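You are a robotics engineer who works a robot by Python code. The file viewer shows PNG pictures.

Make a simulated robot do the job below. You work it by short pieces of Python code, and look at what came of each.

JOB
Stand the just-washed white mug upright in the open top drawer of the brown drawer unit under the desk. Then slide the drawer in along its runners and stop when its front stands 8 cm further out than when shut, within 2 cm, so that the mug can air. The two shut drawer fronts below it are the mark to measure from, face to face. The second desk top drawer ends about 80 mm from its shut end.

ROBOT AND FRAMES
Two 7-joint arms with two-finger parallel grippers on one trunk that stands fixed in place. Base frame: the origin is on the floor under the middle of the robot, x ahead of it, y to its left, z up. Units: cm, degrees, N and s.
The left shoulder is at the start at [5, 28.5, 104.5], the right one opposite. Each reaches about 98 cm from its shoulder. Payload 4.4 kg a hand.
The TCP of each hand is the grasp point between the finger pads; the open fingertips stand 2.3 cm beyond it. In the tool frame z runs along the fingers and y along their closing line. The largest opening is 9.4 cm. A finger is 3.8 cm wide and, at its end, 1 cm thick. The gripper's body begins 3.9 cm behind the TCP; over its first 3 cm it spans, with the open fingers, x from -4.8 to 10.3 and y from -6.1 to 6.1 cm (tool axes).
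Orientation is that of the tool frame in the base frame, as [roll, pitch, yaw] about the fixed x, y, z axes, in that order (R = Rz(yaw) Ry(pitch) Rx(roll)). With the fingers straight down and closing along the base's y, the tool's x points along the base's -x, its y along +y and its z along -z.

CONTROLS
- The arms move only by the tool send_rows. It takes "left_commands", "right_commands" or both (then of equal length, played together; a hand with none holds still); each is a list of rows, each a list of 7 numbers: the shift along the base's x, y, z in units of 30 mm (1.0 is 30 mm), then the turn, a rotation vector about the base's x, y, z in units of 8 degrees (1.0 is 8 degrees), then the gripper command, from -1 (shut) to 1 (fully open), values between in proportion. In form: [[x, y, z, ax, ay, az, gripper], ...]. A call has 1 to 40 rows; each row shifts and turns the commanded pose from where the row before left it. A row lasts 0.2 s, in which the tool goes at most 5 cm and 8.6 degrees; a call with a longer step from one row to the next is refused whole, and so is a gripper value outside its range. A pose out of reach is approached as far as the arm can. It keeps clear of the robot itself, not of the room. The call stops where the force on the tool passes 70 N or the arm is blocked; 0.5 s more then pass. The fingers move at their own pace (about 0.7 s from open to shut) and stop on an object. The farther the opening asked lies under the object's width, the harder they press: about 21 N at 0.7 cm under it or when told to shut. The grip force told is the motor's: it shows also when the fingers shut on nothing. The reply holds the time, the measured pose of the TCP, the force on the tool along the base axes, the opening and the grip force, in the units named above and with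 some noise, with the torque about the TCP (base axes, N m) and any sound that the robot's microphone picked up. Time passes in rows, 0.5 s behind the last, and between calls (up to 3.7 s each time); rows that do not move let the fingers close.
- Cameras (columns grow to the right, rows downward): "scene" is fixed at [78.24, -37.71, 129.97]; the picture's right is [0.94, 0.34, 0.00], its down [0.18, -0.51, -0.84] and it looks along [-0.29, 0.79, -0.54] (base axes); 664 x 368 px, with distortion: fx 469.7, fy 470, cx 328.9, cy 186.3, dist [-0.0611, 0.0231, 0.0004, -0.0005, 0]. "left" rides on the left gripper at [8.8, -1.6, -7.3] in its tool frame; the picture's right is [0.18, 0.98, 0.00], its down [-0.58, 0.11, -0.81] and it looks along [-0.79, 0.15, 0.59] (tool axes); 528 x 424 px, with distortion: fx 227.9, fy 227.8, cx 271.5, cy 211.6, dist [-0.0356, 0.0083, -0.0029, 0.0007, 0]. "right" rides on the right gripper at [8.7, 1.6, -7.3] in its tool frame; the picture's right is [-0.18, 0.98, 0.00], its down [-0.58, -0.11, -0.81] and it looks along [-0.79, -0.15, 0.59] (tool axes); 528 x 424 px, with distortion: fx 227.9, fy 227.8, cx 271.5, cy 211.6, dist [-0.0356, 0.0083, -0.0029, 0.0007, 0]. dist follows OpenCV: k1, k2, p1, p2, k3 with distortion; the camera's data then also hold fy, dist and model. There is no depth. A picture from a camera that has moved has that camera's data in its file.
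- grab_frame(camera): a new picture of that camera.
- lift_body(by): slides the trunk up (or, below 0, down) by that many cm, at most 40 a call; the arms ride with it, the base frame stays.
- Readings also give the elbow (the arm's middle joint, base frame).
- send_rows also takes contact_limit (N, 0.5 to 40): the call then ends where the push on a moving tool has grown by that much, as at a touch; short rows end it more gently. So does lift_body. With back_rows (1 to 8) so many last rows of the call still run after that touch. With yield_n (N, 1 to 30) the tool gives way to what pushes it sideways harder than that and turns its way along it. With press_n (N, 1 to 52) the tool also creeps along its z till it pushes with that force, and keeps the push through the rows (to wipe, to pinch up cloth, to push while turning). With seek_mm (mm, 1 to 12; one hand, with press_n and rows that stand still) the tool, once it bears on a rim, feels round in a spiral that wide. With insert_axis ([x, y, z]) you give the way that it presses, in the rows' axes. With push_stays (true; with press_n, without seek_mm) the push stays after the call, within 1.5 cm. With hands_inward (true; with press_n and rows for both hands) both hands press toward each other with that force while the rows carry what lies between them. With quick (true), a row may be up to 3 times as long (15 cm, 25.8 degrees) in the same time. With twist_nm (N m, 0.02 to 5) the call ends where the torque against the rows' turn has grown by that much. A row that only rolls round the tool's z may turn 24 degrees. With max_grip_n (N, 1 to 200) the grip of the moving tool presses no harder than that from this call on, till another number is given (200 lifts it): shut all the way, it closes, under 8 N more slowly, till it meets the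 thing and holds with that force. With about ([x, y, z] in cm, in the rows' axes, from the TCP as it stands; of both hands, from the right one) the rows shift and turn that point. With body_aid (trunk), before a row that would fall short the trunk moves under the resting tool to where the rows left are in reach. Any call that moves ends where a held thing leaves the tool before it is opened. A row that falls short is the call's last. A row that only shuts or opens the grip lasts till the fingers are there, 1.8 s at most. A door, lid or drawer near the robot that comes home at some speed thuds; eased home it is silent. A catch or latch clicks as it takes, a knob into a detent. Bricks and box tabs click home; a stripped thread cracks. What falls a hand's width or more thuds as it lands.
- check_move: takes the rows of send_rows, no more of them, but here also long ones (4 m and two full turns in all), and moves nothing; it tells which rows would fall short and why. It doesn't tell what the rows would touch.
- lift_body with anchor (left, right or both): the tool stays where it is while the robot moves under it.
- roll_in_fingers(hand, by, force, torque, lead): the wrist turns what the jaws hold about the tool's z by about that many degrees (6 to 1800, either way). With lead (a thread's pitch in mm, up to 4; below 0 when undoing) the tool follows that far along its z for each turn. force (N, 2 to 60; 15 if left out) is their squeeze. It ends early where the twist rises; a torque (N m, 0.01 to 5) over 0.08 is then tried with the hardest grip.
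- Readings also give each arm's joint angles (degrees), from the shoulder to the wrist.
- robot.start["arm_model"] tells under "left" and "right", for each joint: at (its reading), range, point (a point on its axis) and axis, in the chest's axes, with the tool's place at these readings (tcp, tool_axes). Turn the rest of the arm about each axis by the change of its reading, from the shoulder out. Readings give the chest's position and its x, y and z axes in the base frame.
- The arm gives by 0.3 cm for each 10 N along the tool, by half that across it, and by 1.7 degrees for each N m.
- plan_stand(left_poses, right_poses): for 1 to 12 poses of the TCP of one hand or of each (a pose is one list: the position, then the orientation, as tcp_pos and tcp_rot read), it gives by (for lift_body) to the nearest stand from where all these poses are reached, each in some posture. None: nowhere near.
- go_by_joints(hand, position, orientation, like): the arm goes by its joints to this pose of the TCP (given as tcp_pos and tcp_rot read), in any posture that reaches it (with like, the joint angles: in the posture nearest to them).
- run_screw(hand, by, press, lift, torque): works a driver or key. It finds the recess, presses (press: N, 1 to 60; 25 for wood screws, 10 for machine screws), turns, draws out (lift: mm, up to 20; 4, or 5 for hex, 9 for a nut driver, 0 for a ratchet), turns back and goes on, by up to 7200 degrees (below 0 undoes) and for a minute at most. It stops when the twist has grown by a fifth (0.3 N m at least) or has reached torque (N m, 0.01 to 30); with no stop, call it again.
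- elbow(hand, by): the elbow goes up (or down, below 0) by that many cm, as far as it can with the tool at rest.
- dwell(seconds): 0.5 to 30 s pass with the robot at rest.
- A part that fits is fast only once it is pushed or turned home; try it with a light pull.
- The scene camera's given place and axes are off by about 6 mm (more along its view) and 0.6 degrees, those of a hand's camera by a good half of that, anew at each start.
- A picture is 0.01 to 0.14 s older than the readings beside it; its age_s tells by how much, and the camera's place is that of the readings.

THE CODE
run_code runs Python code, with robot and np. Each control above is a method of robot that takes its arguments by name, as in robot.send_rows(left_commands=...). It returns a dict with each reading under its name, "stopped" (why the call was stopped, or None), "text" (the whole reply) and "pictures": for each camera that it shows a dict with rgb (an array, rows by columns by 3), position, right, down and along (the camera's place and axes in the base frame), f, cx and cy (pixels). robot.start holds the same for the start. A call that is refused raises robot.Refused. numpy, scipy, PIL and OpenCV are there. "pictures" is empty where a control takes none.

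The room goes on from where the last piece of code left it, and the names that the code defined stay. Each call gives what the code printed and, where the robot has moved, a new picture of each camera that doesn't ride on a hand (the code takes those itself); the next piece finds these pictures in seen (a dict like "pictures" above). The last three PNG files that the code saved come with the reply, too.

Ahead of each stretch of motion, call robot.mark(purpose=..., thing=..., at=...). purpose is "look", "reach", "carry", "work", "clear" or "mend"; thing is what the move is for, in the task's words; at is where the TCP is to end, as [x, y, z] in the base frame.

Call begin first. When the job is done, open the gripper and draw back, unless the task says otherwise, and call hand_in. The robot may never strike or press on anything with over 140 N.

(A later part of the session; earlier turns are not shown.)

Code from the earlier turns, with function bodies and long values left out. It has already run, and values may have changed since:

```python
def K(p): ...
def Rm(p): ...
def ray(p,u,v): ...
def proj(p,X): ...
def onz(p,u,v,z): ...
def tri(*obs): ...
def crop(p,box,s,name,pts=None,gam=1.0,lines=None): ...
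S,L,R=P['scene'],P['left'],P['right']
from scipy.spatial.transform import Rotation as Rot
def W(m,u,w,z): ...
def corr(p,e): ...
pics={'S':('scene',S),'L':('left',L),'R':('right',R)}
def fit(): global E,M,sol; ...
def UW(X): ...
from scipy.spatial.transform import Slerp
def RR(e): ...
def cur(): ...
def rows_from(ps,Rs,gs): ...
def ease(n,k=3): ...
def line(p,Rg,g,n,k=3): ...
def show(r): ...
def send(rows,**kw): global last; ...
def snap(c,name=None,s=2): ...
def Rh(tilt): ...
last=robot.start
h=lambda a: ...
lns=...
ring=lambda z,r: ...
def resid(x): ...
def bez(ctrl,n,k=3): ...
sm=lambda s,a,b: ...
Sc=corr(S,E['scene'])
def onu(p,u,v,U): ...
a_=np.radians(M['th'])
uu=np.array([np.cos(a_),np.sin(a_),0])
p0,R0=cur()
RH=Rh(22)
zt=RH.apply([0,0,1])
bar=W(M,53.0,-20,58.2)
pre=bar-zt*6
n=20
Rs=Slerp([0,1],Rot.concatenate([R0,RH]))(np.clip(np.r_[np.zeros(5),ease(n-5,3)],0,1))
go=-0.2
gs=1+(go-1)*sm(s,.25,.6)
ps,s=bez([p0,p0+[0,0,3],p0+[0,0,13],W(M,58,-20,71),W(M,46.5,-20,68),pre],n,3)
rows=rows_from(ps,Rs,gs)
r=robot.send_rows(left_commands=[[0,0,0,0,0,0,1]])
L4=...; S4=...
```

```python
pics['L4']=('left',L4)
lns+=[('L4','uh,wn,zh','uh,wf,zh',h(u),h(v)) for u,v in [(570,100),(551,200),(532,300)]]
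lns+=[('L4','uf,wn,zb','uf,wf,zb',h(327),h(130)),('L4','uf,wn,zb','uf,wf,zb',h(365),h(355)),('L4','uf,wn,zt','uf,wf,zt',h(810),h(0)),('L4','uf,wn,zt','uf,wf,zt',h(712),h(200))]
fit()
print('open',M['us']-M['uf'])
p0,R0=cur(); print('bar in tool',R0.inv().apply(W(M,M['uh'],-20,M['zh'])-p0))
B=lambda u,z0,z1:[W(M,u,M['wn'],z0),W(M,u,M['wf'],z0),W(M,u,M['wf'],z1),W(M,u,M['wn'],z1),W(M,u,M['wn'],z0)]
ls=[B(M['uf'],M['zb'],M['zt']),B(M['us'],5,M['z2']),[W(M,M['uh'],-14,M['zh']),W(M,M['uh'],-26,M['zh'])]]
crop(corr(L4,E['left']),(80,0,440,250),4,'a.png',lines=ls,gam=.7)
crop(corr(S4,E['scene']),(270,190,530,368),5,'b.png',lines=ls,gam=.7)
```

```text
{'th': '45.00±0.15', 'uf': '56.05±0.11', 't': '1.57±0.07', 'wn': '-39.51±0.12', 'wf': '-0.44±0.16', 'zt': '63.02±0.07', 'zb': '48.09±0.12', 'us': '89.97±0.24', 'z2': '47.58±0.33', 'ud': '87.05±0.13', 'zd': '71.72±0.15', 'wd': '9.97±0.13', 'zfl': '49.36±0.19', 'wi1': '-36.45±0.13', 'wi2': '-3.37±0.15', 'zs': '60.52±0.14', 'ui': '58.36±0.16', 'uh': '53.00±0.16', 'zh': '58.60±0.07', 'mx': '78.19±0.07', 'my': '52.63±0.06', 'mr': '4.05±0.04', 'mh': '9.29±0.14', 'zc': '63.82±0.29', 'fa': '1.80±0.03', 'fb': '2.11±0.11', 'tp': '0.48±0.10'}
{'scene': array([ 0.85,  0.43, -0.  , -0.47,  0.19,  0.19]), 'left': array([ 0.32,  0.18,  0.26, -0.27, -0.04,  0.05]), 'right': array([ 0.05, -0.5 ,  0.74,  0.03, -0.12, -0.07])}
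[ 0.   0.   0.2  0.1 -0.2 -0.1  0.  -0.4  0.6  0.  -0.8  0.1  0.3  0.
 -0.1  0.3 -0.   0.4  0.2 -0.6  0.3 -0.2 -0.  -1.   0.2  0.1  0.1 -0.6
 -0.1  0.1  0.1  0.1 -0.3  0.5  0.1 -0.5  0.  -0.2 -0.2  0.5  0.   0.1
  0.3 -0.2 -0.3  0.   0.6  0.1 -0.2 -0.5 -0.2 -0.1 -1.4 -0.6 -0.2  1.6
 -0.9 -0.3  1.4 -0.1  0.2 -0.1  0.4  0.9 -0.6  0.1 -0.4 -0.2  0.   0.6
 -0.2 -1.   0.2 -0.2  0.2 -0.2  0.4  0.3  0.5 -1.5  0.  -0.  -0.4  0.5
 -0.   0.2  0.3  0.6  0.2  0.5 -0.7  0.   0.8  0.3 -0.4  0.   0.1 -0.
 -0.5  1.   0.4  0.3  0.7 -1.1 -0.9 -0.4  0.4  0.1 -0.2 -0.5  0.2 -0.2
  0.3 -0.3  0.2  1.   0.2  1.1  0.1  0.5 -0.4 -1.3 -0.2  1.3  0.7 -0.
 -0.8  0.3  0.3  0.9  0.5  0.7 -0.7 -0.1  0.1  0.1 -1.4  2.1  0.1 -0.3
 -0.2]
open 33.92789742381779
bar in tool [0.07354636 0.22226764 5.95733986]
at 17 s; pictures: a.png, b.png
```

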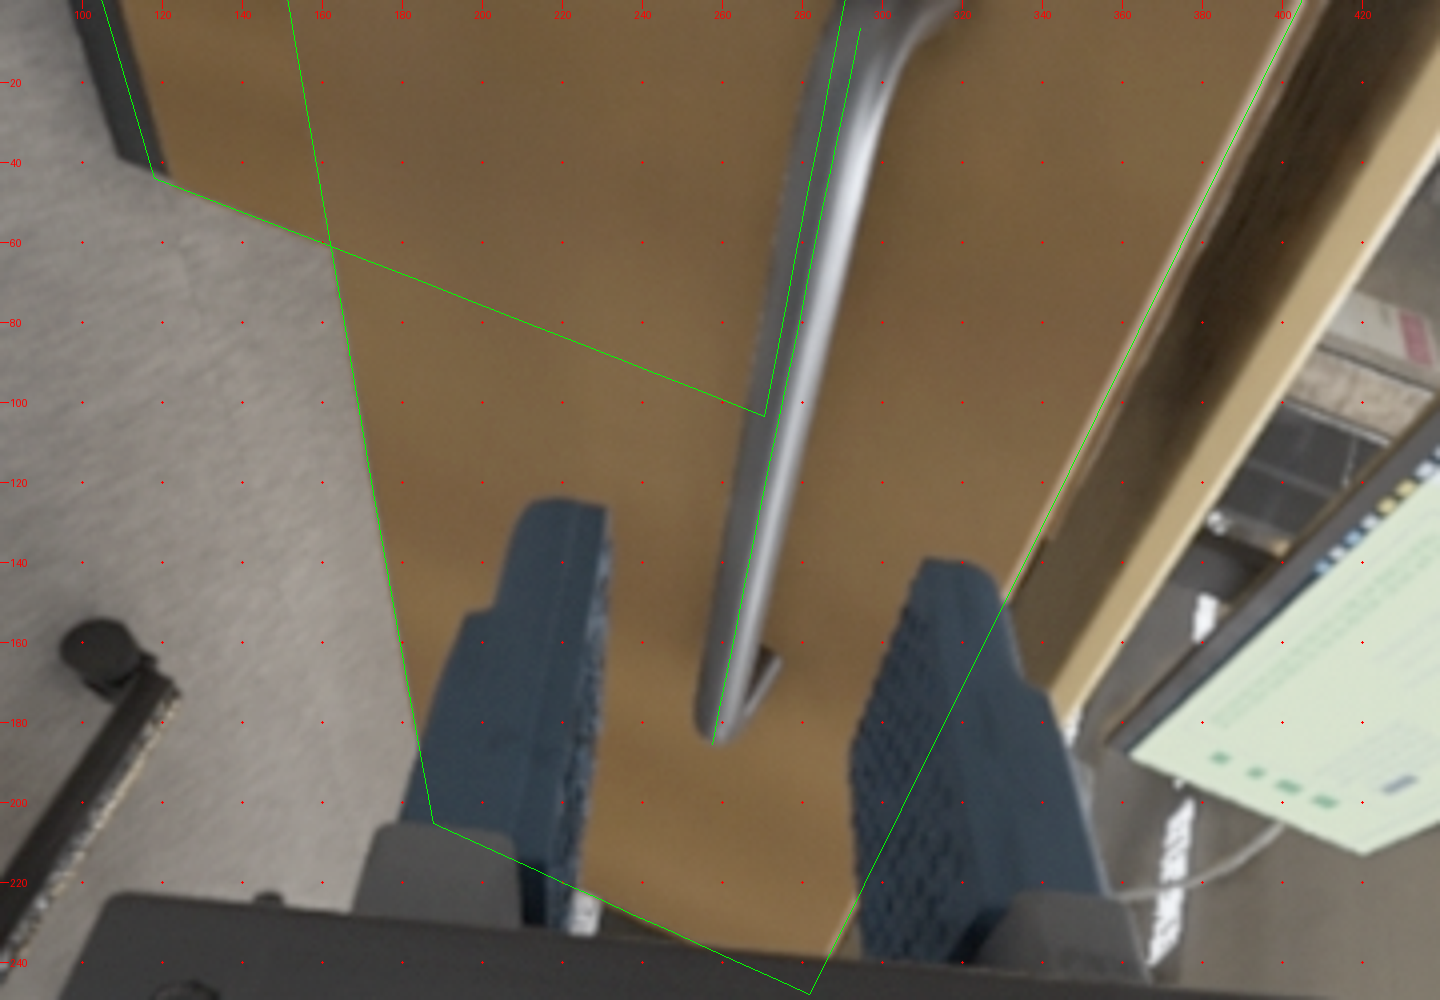

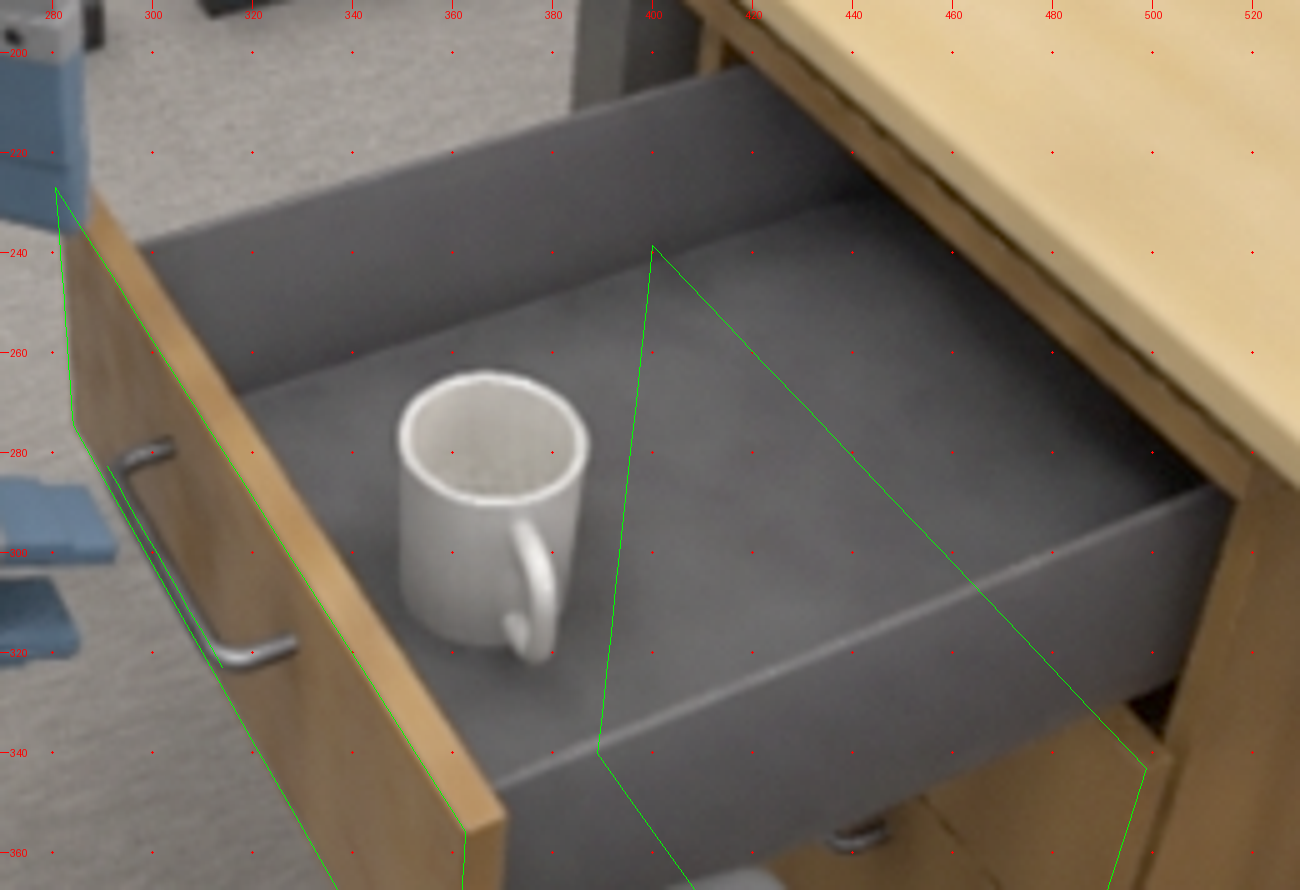

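```python
uu=np.array([1,1,0])/2**.5; ww=np.array([-uu[1],uu[0],0]); RH=Rh(22); zt=RH.apply([0,0,1])
bar=W(M,53.05,-20,58.58); Gh=bar-zt*1.0
robot.mark(purpose='reach',thing='top drawer handle',at=Gh.tolist())
send(line(Gh,RH,-.35,5,2)+[[0,0,0,0,0,0,-1]]*2)
print(UW(last['left_tcp_pos']),UW(Gh))
L5=snap('left','a.png'); S5=snap('scene'); crop(corr(S5,E['scene']),(240,190,530,368),4,'b.png',lines=ls,gam=.7)
```

```text
time_s: 19.3
left_tcp_pos: [51.04, 22.57, 59.04]
left_tcp_rot: [112.3, 0.1, 135.3]
left_wrist_force: [-0.2, 0.0, 1.0]
left_mean force: [0.29, 0.15, 0.44]
left_torque: [-0.02, -0.05, -0.02]
left_gripper_width: 0.97
left_gripper_force: 20.5
left_joint angles: [72.5, 21.1, -130.3, 100.3, 21.8, -108.8, 60.2]
left_elbow: [42.64, 42.28, 91.4]
right_tcp_pos: [58.78, 4.73, 98.84]
right_tcp_rot: [-180.0, 0.0, 179.9]
right_wrist_force: [0.0, 0.9, 0.3]
right_mean force: [-0.34, 0.35, 0.13]
right_torque: [0.01, 0.01, 0.02]
right_gripper_width: 9.37
right_gripper_force: 0.1
right_joint angles: [94.9, 8.6, -82.0, 82.9, -86.2, 99.3, -104.9]
right_elbow: [46.99, -32.68, 108.45]
left joints allow a turn about the tool's z of: [240.0, -170.0]
trunk travel left (down, up): [-12.6, 43.8]
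chest position: [0.02, 0.04, 104.65]
chest axes: [[1.0, 0.0, 0.0], [0.0, 1.0, 0.0], [0.0, 0.0, 1.0]]
[ 52.05 -20.13  59.04] [ 52.12 -20.    58.95]
at 19 s; pictures: scene, a.png, b.png
```

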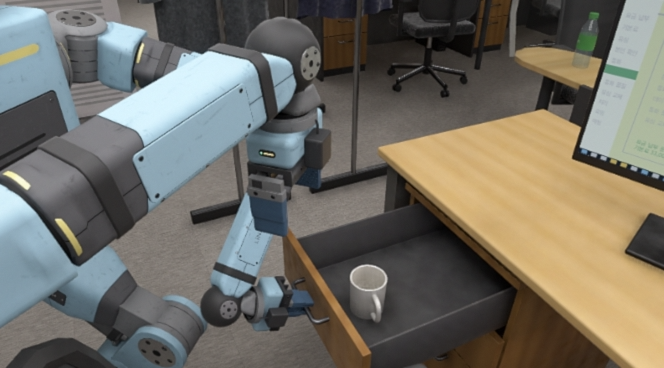

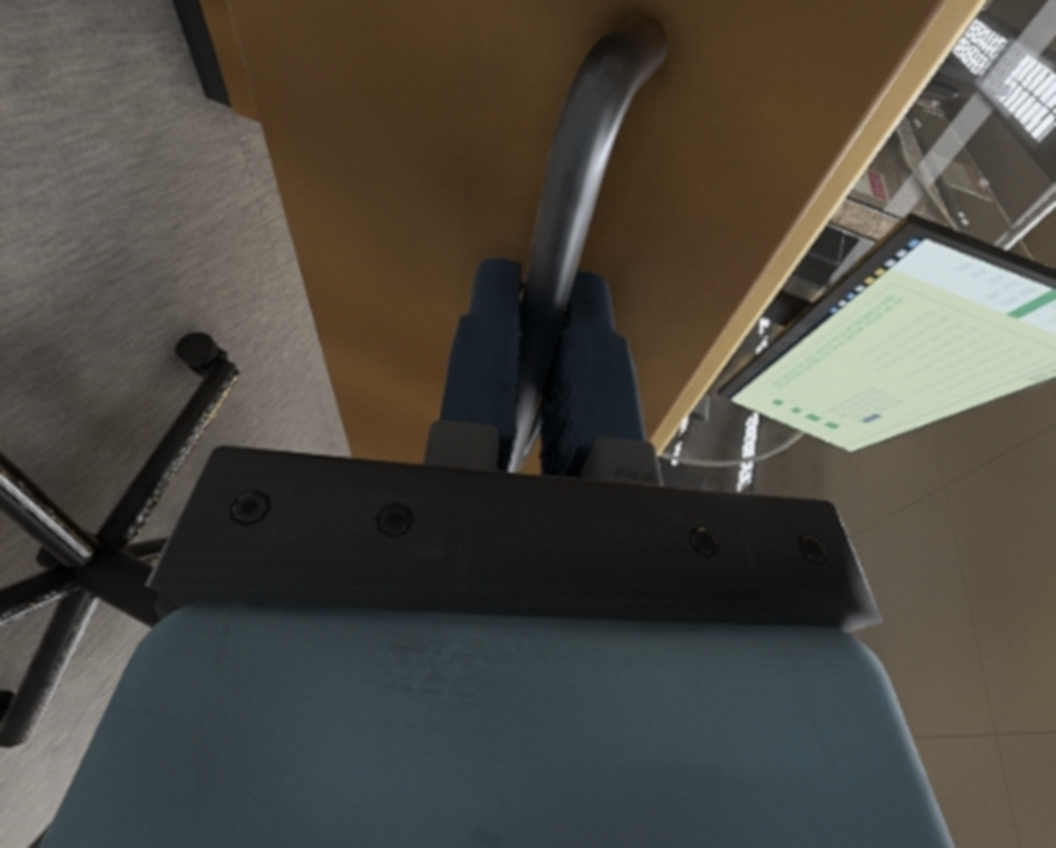

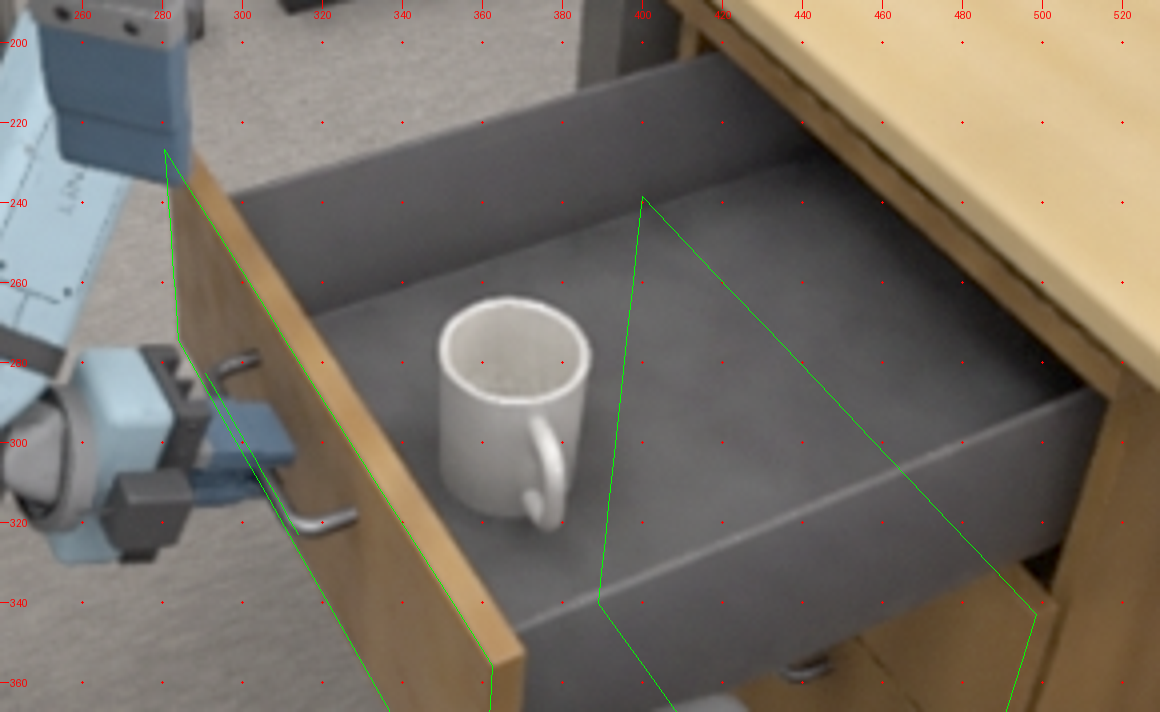

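```python
pg,_=cur(); dist=25.9
rows=[[*(uu*dist*d/3).tolist(),0,0,0,-1] for d in np.diff(ease(22,5))]
robot.mark(purpose='work',thing='top drawer',at=(pg+uu*dist).tolist())
send(rows)
mv=(cur()[0]-pg)@uu; print('moved',mv)
ls=[B(M['uf']+mv,M['zb'],M['zt']),B(M['us'],6,M['z2'])]
L6=snap('left'); S6=snap('scene'); R6=snap('right')
crop(corr(S6,E['scene']),(340,180,540,368),6,'a.png',lines=ls,gam=.7)
crop(corr(R6,E['right']),(340,0,528,200),6,'b.png',lines=ls,gam=.7)
crop(corr(L6,E['left']),(0,0,528,260),3,'c.png',lines=ls,gam=.7)
```

```text
time_s: 24.2
left_tcp_pos: [69.27, 40.92, 58.94]
left_tcp_rot: [112.3, 0.1, 135.2]
left_wrist_force: [-1.2, -1.8, 2.4]
left_torque: [-0.05, -0.05, 0.01]
left_gripper_width: 0.97
left_gripper_force: 20.6
left_joint angles: [72.7, 34.3, -122.6, 76.8, 12.4, -78.0, 43.0]
left_elbow: [38.72, 50.83, 93.22]
right_tcp_pos: [58.76, 4.71, 98.86]
right_tcp_rot: [-180.0, 0.0, 179.9]
right_wrist_force: [-0.6, -0.1, -1.2]
right_torque: [0.01, -0.01, 0.01]
right_gripper_width: 9.37
right_gripper_force: 0.0
right_joint angles: [94.8, 8.6, -82.0, 82.9, -86.3, 99.2, -104.9]
right_elbow: [46.53, -32.8, 108.69]
left joints allow a turn about the tool's z of: [230.0, -190.0]
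trunk travel left (down, up): [-12.6, 43.8]
chest position: [-0.07, 0.02, 104.59]
chest axes: [[1.0, 0.0, 0.0003], [0.0, 1.0, 0.0003], [-0.0003, -0.0003, 1.0]]
moved 25.865966055803906
at 24 s; pictures: scene, a.png, b.png, c.png
```

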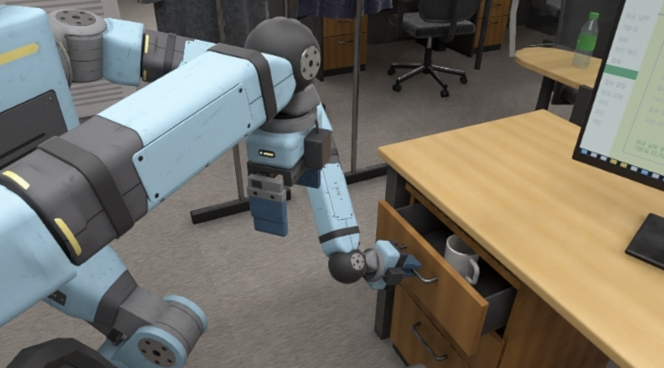

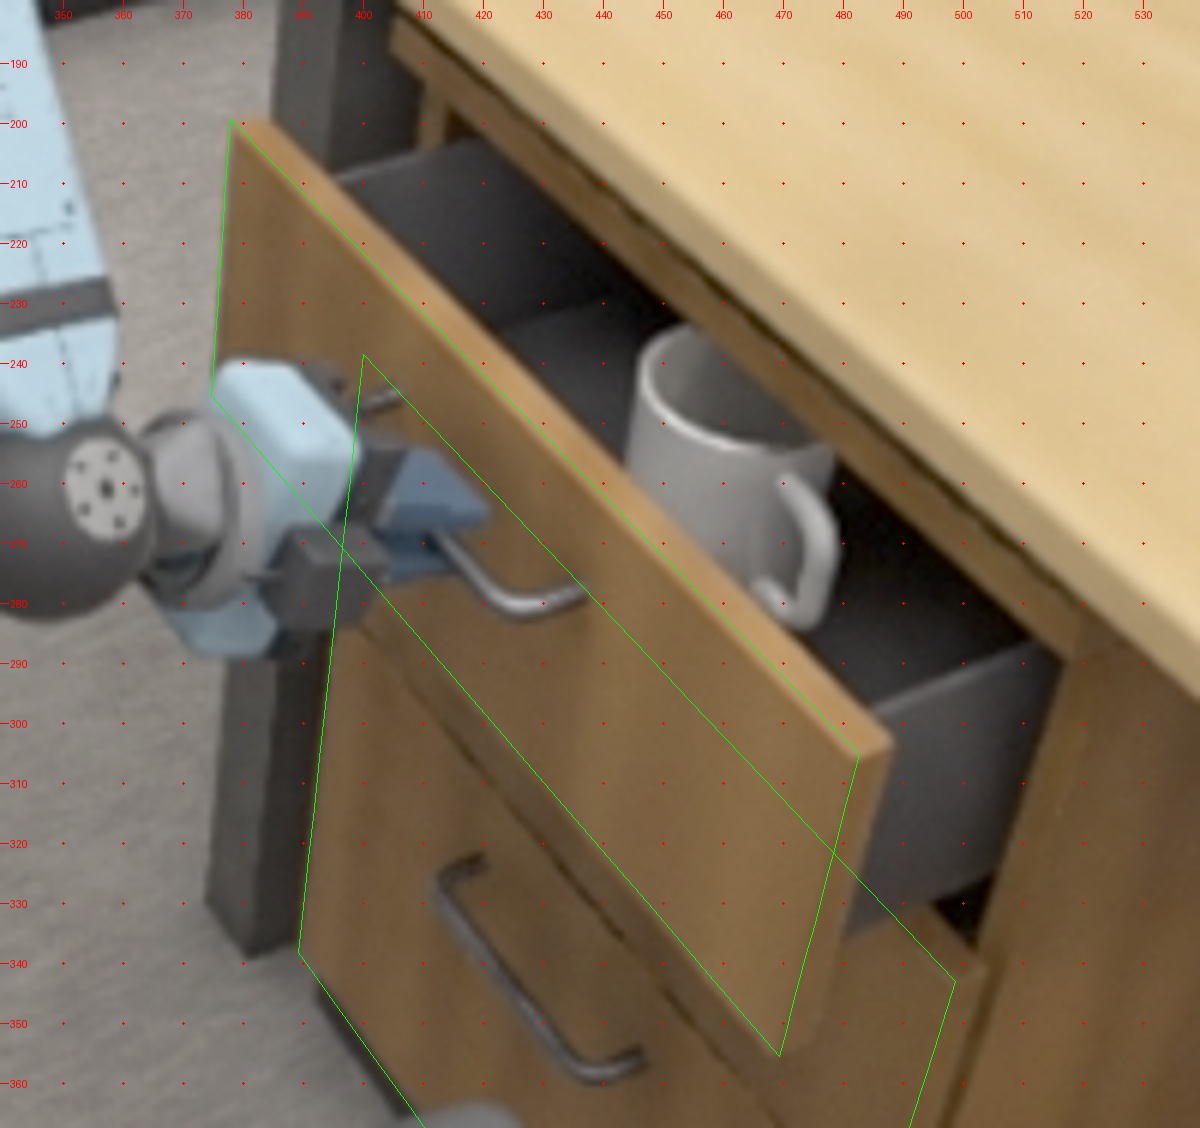

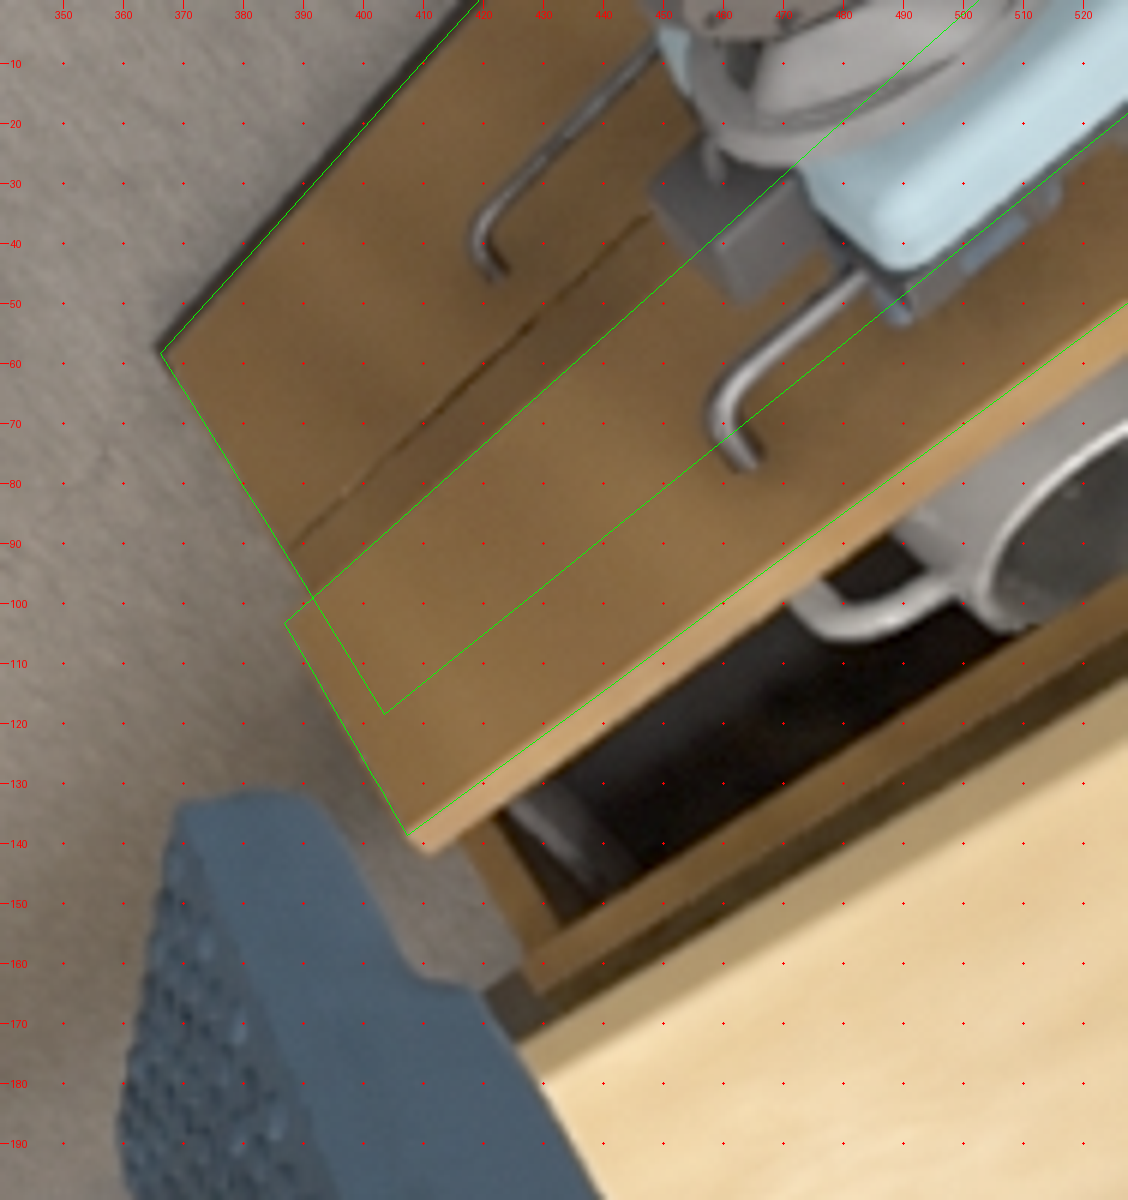

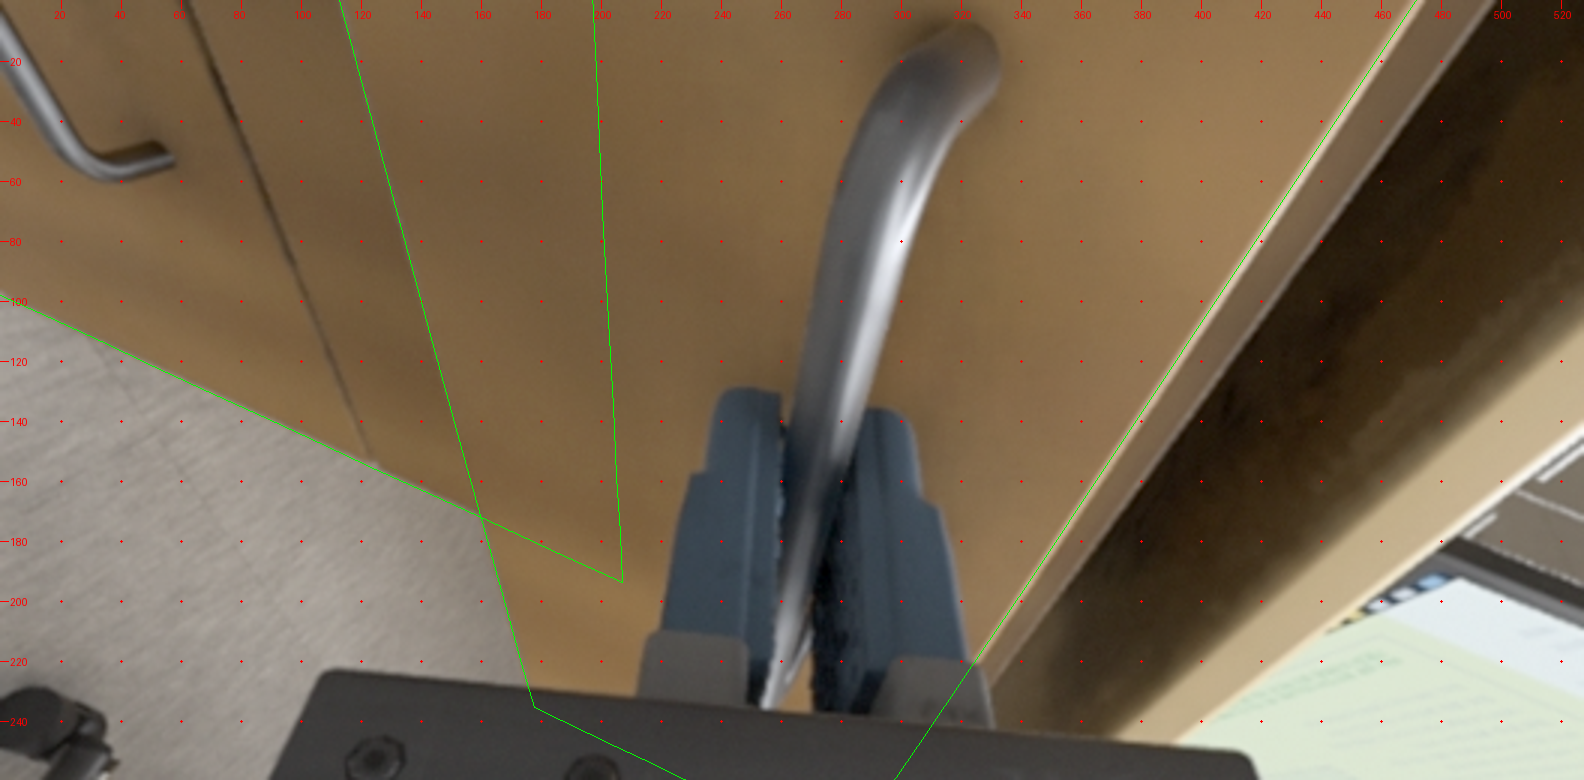

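```python
p0,R0=cur(); end=p0-zt*14
robot.mark(purpose='clear',thing='top drawer handle',at=end.tolist())
rows=line(end,None,-.3,8,3)
for i,g in zip(range(3,8),[0,.4,.8,1,1]): rows[i][6]=g
send([[0,0,0,0,0,0,-.3]]+rows)
S7=corr(snap('scene'),E['scene']); R7=corr(snap('right'),E['right']); L7=corr(snap('left'),E['left'])
crop(S7,(340,180,540,368),6,'a.png',lines=ls,gam=.7)
crop(R7,(340,0,528,200),6,'b.png',lines=ls,gam=.7)
S6c,R6c,L6c=corr(S6,E['scene']),corr(R6,E['right']),corr(L6,E['left'])
a=tri((S6c,436.3,278),(R6c,464,76.8)); b=tri((S6c,446,355.5),(R6c,422.8,45.3),(L6c,55,50.5))
print(UW(a[0]),a[1],UW(b[0]),b[1],'gap by handle feet',UW(b[0])[0]-UW(a[0])[0])
```

```text
time_s: 26.7
left_tcp_pos: [60.18, 31.62, 64.11]
left_tcp_rot: [112.2, 0.1, 135.4]
left_wrist_force: [0.3, -0.5, 0.0]
left_torque: [0.02, -0.01, 0.01]
left_gripper_width: 9.38
left_gripper_force: 0.0
left_joint angles: [75.1, 34.8, -121.4, 98.0, 13.6, -98.1, 44.9]
left_elbow: [39.04, 51.05, 94.47]
right_tcp_pos: [58.79, 4.73, 98.84]
right_tcp_rot: [-180.0, 0.0, 179.9]
right_wrist_force: [-0.3, 0.2, 0.0]
right_torque: [0.0, 0.0, 0.02]
right_gripper_width: 9.37
right_gripper_force: 0.0
right_joint angles: [94.9, 8.6, -82.0, 82.9, -86.2, 99.3, -104.9]
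right_elbow: [46.53, -33.1, 108.5]
left joints allow a turn about the tool's z of: [230.0, -190.0]
trunk travel left (down, up): [-12.6, 43.8]
chest position: [-0.02, -0.03, 104.59]
chest axes: [[1.0, 0.0, 0.0], [0.0, 1.0, 0.0], [0.0, 0.0, 1.0]]
[ 81.66 -26.16  58.7 ] [0.08, 0.08] [ 89.87 -25.97  27.66] [0.18, 0.02, 0.19] gap by handle feet 8.210000000000008
at 27 s; pictures: scene, a.png, b.png
```

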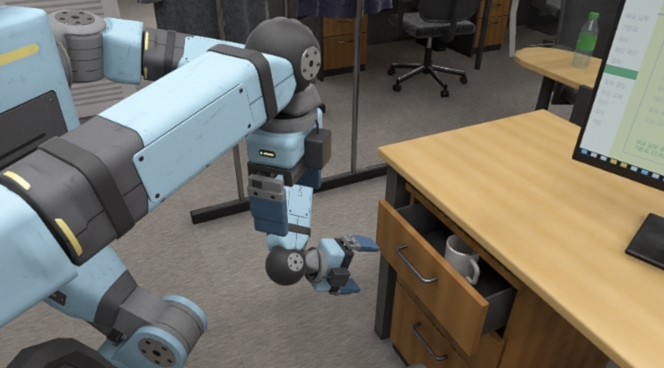

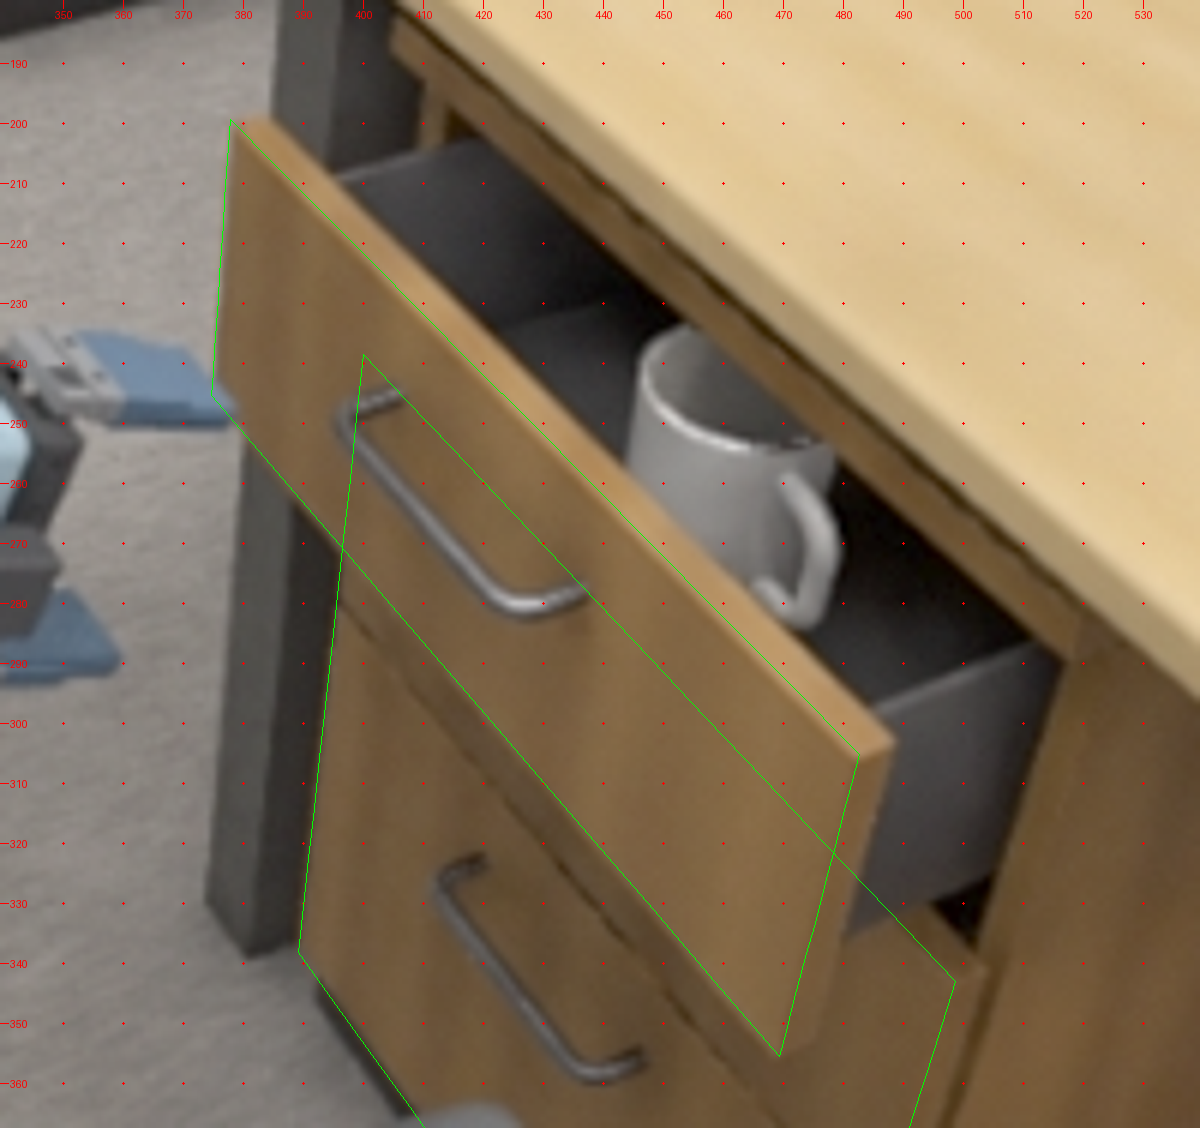

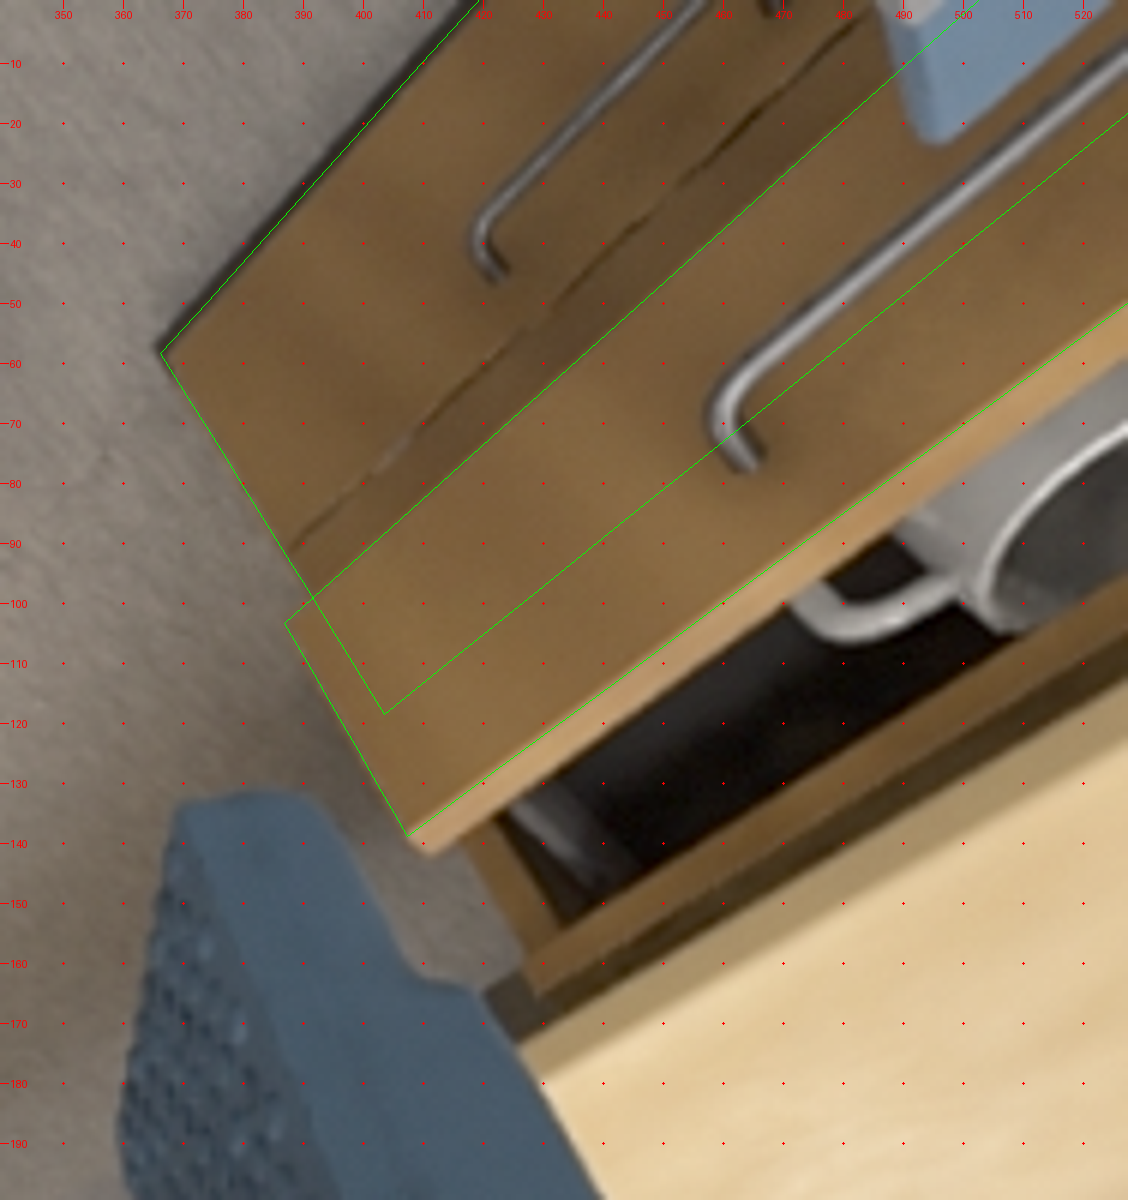

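Request:
hand_in()

```text
Handed in.
```

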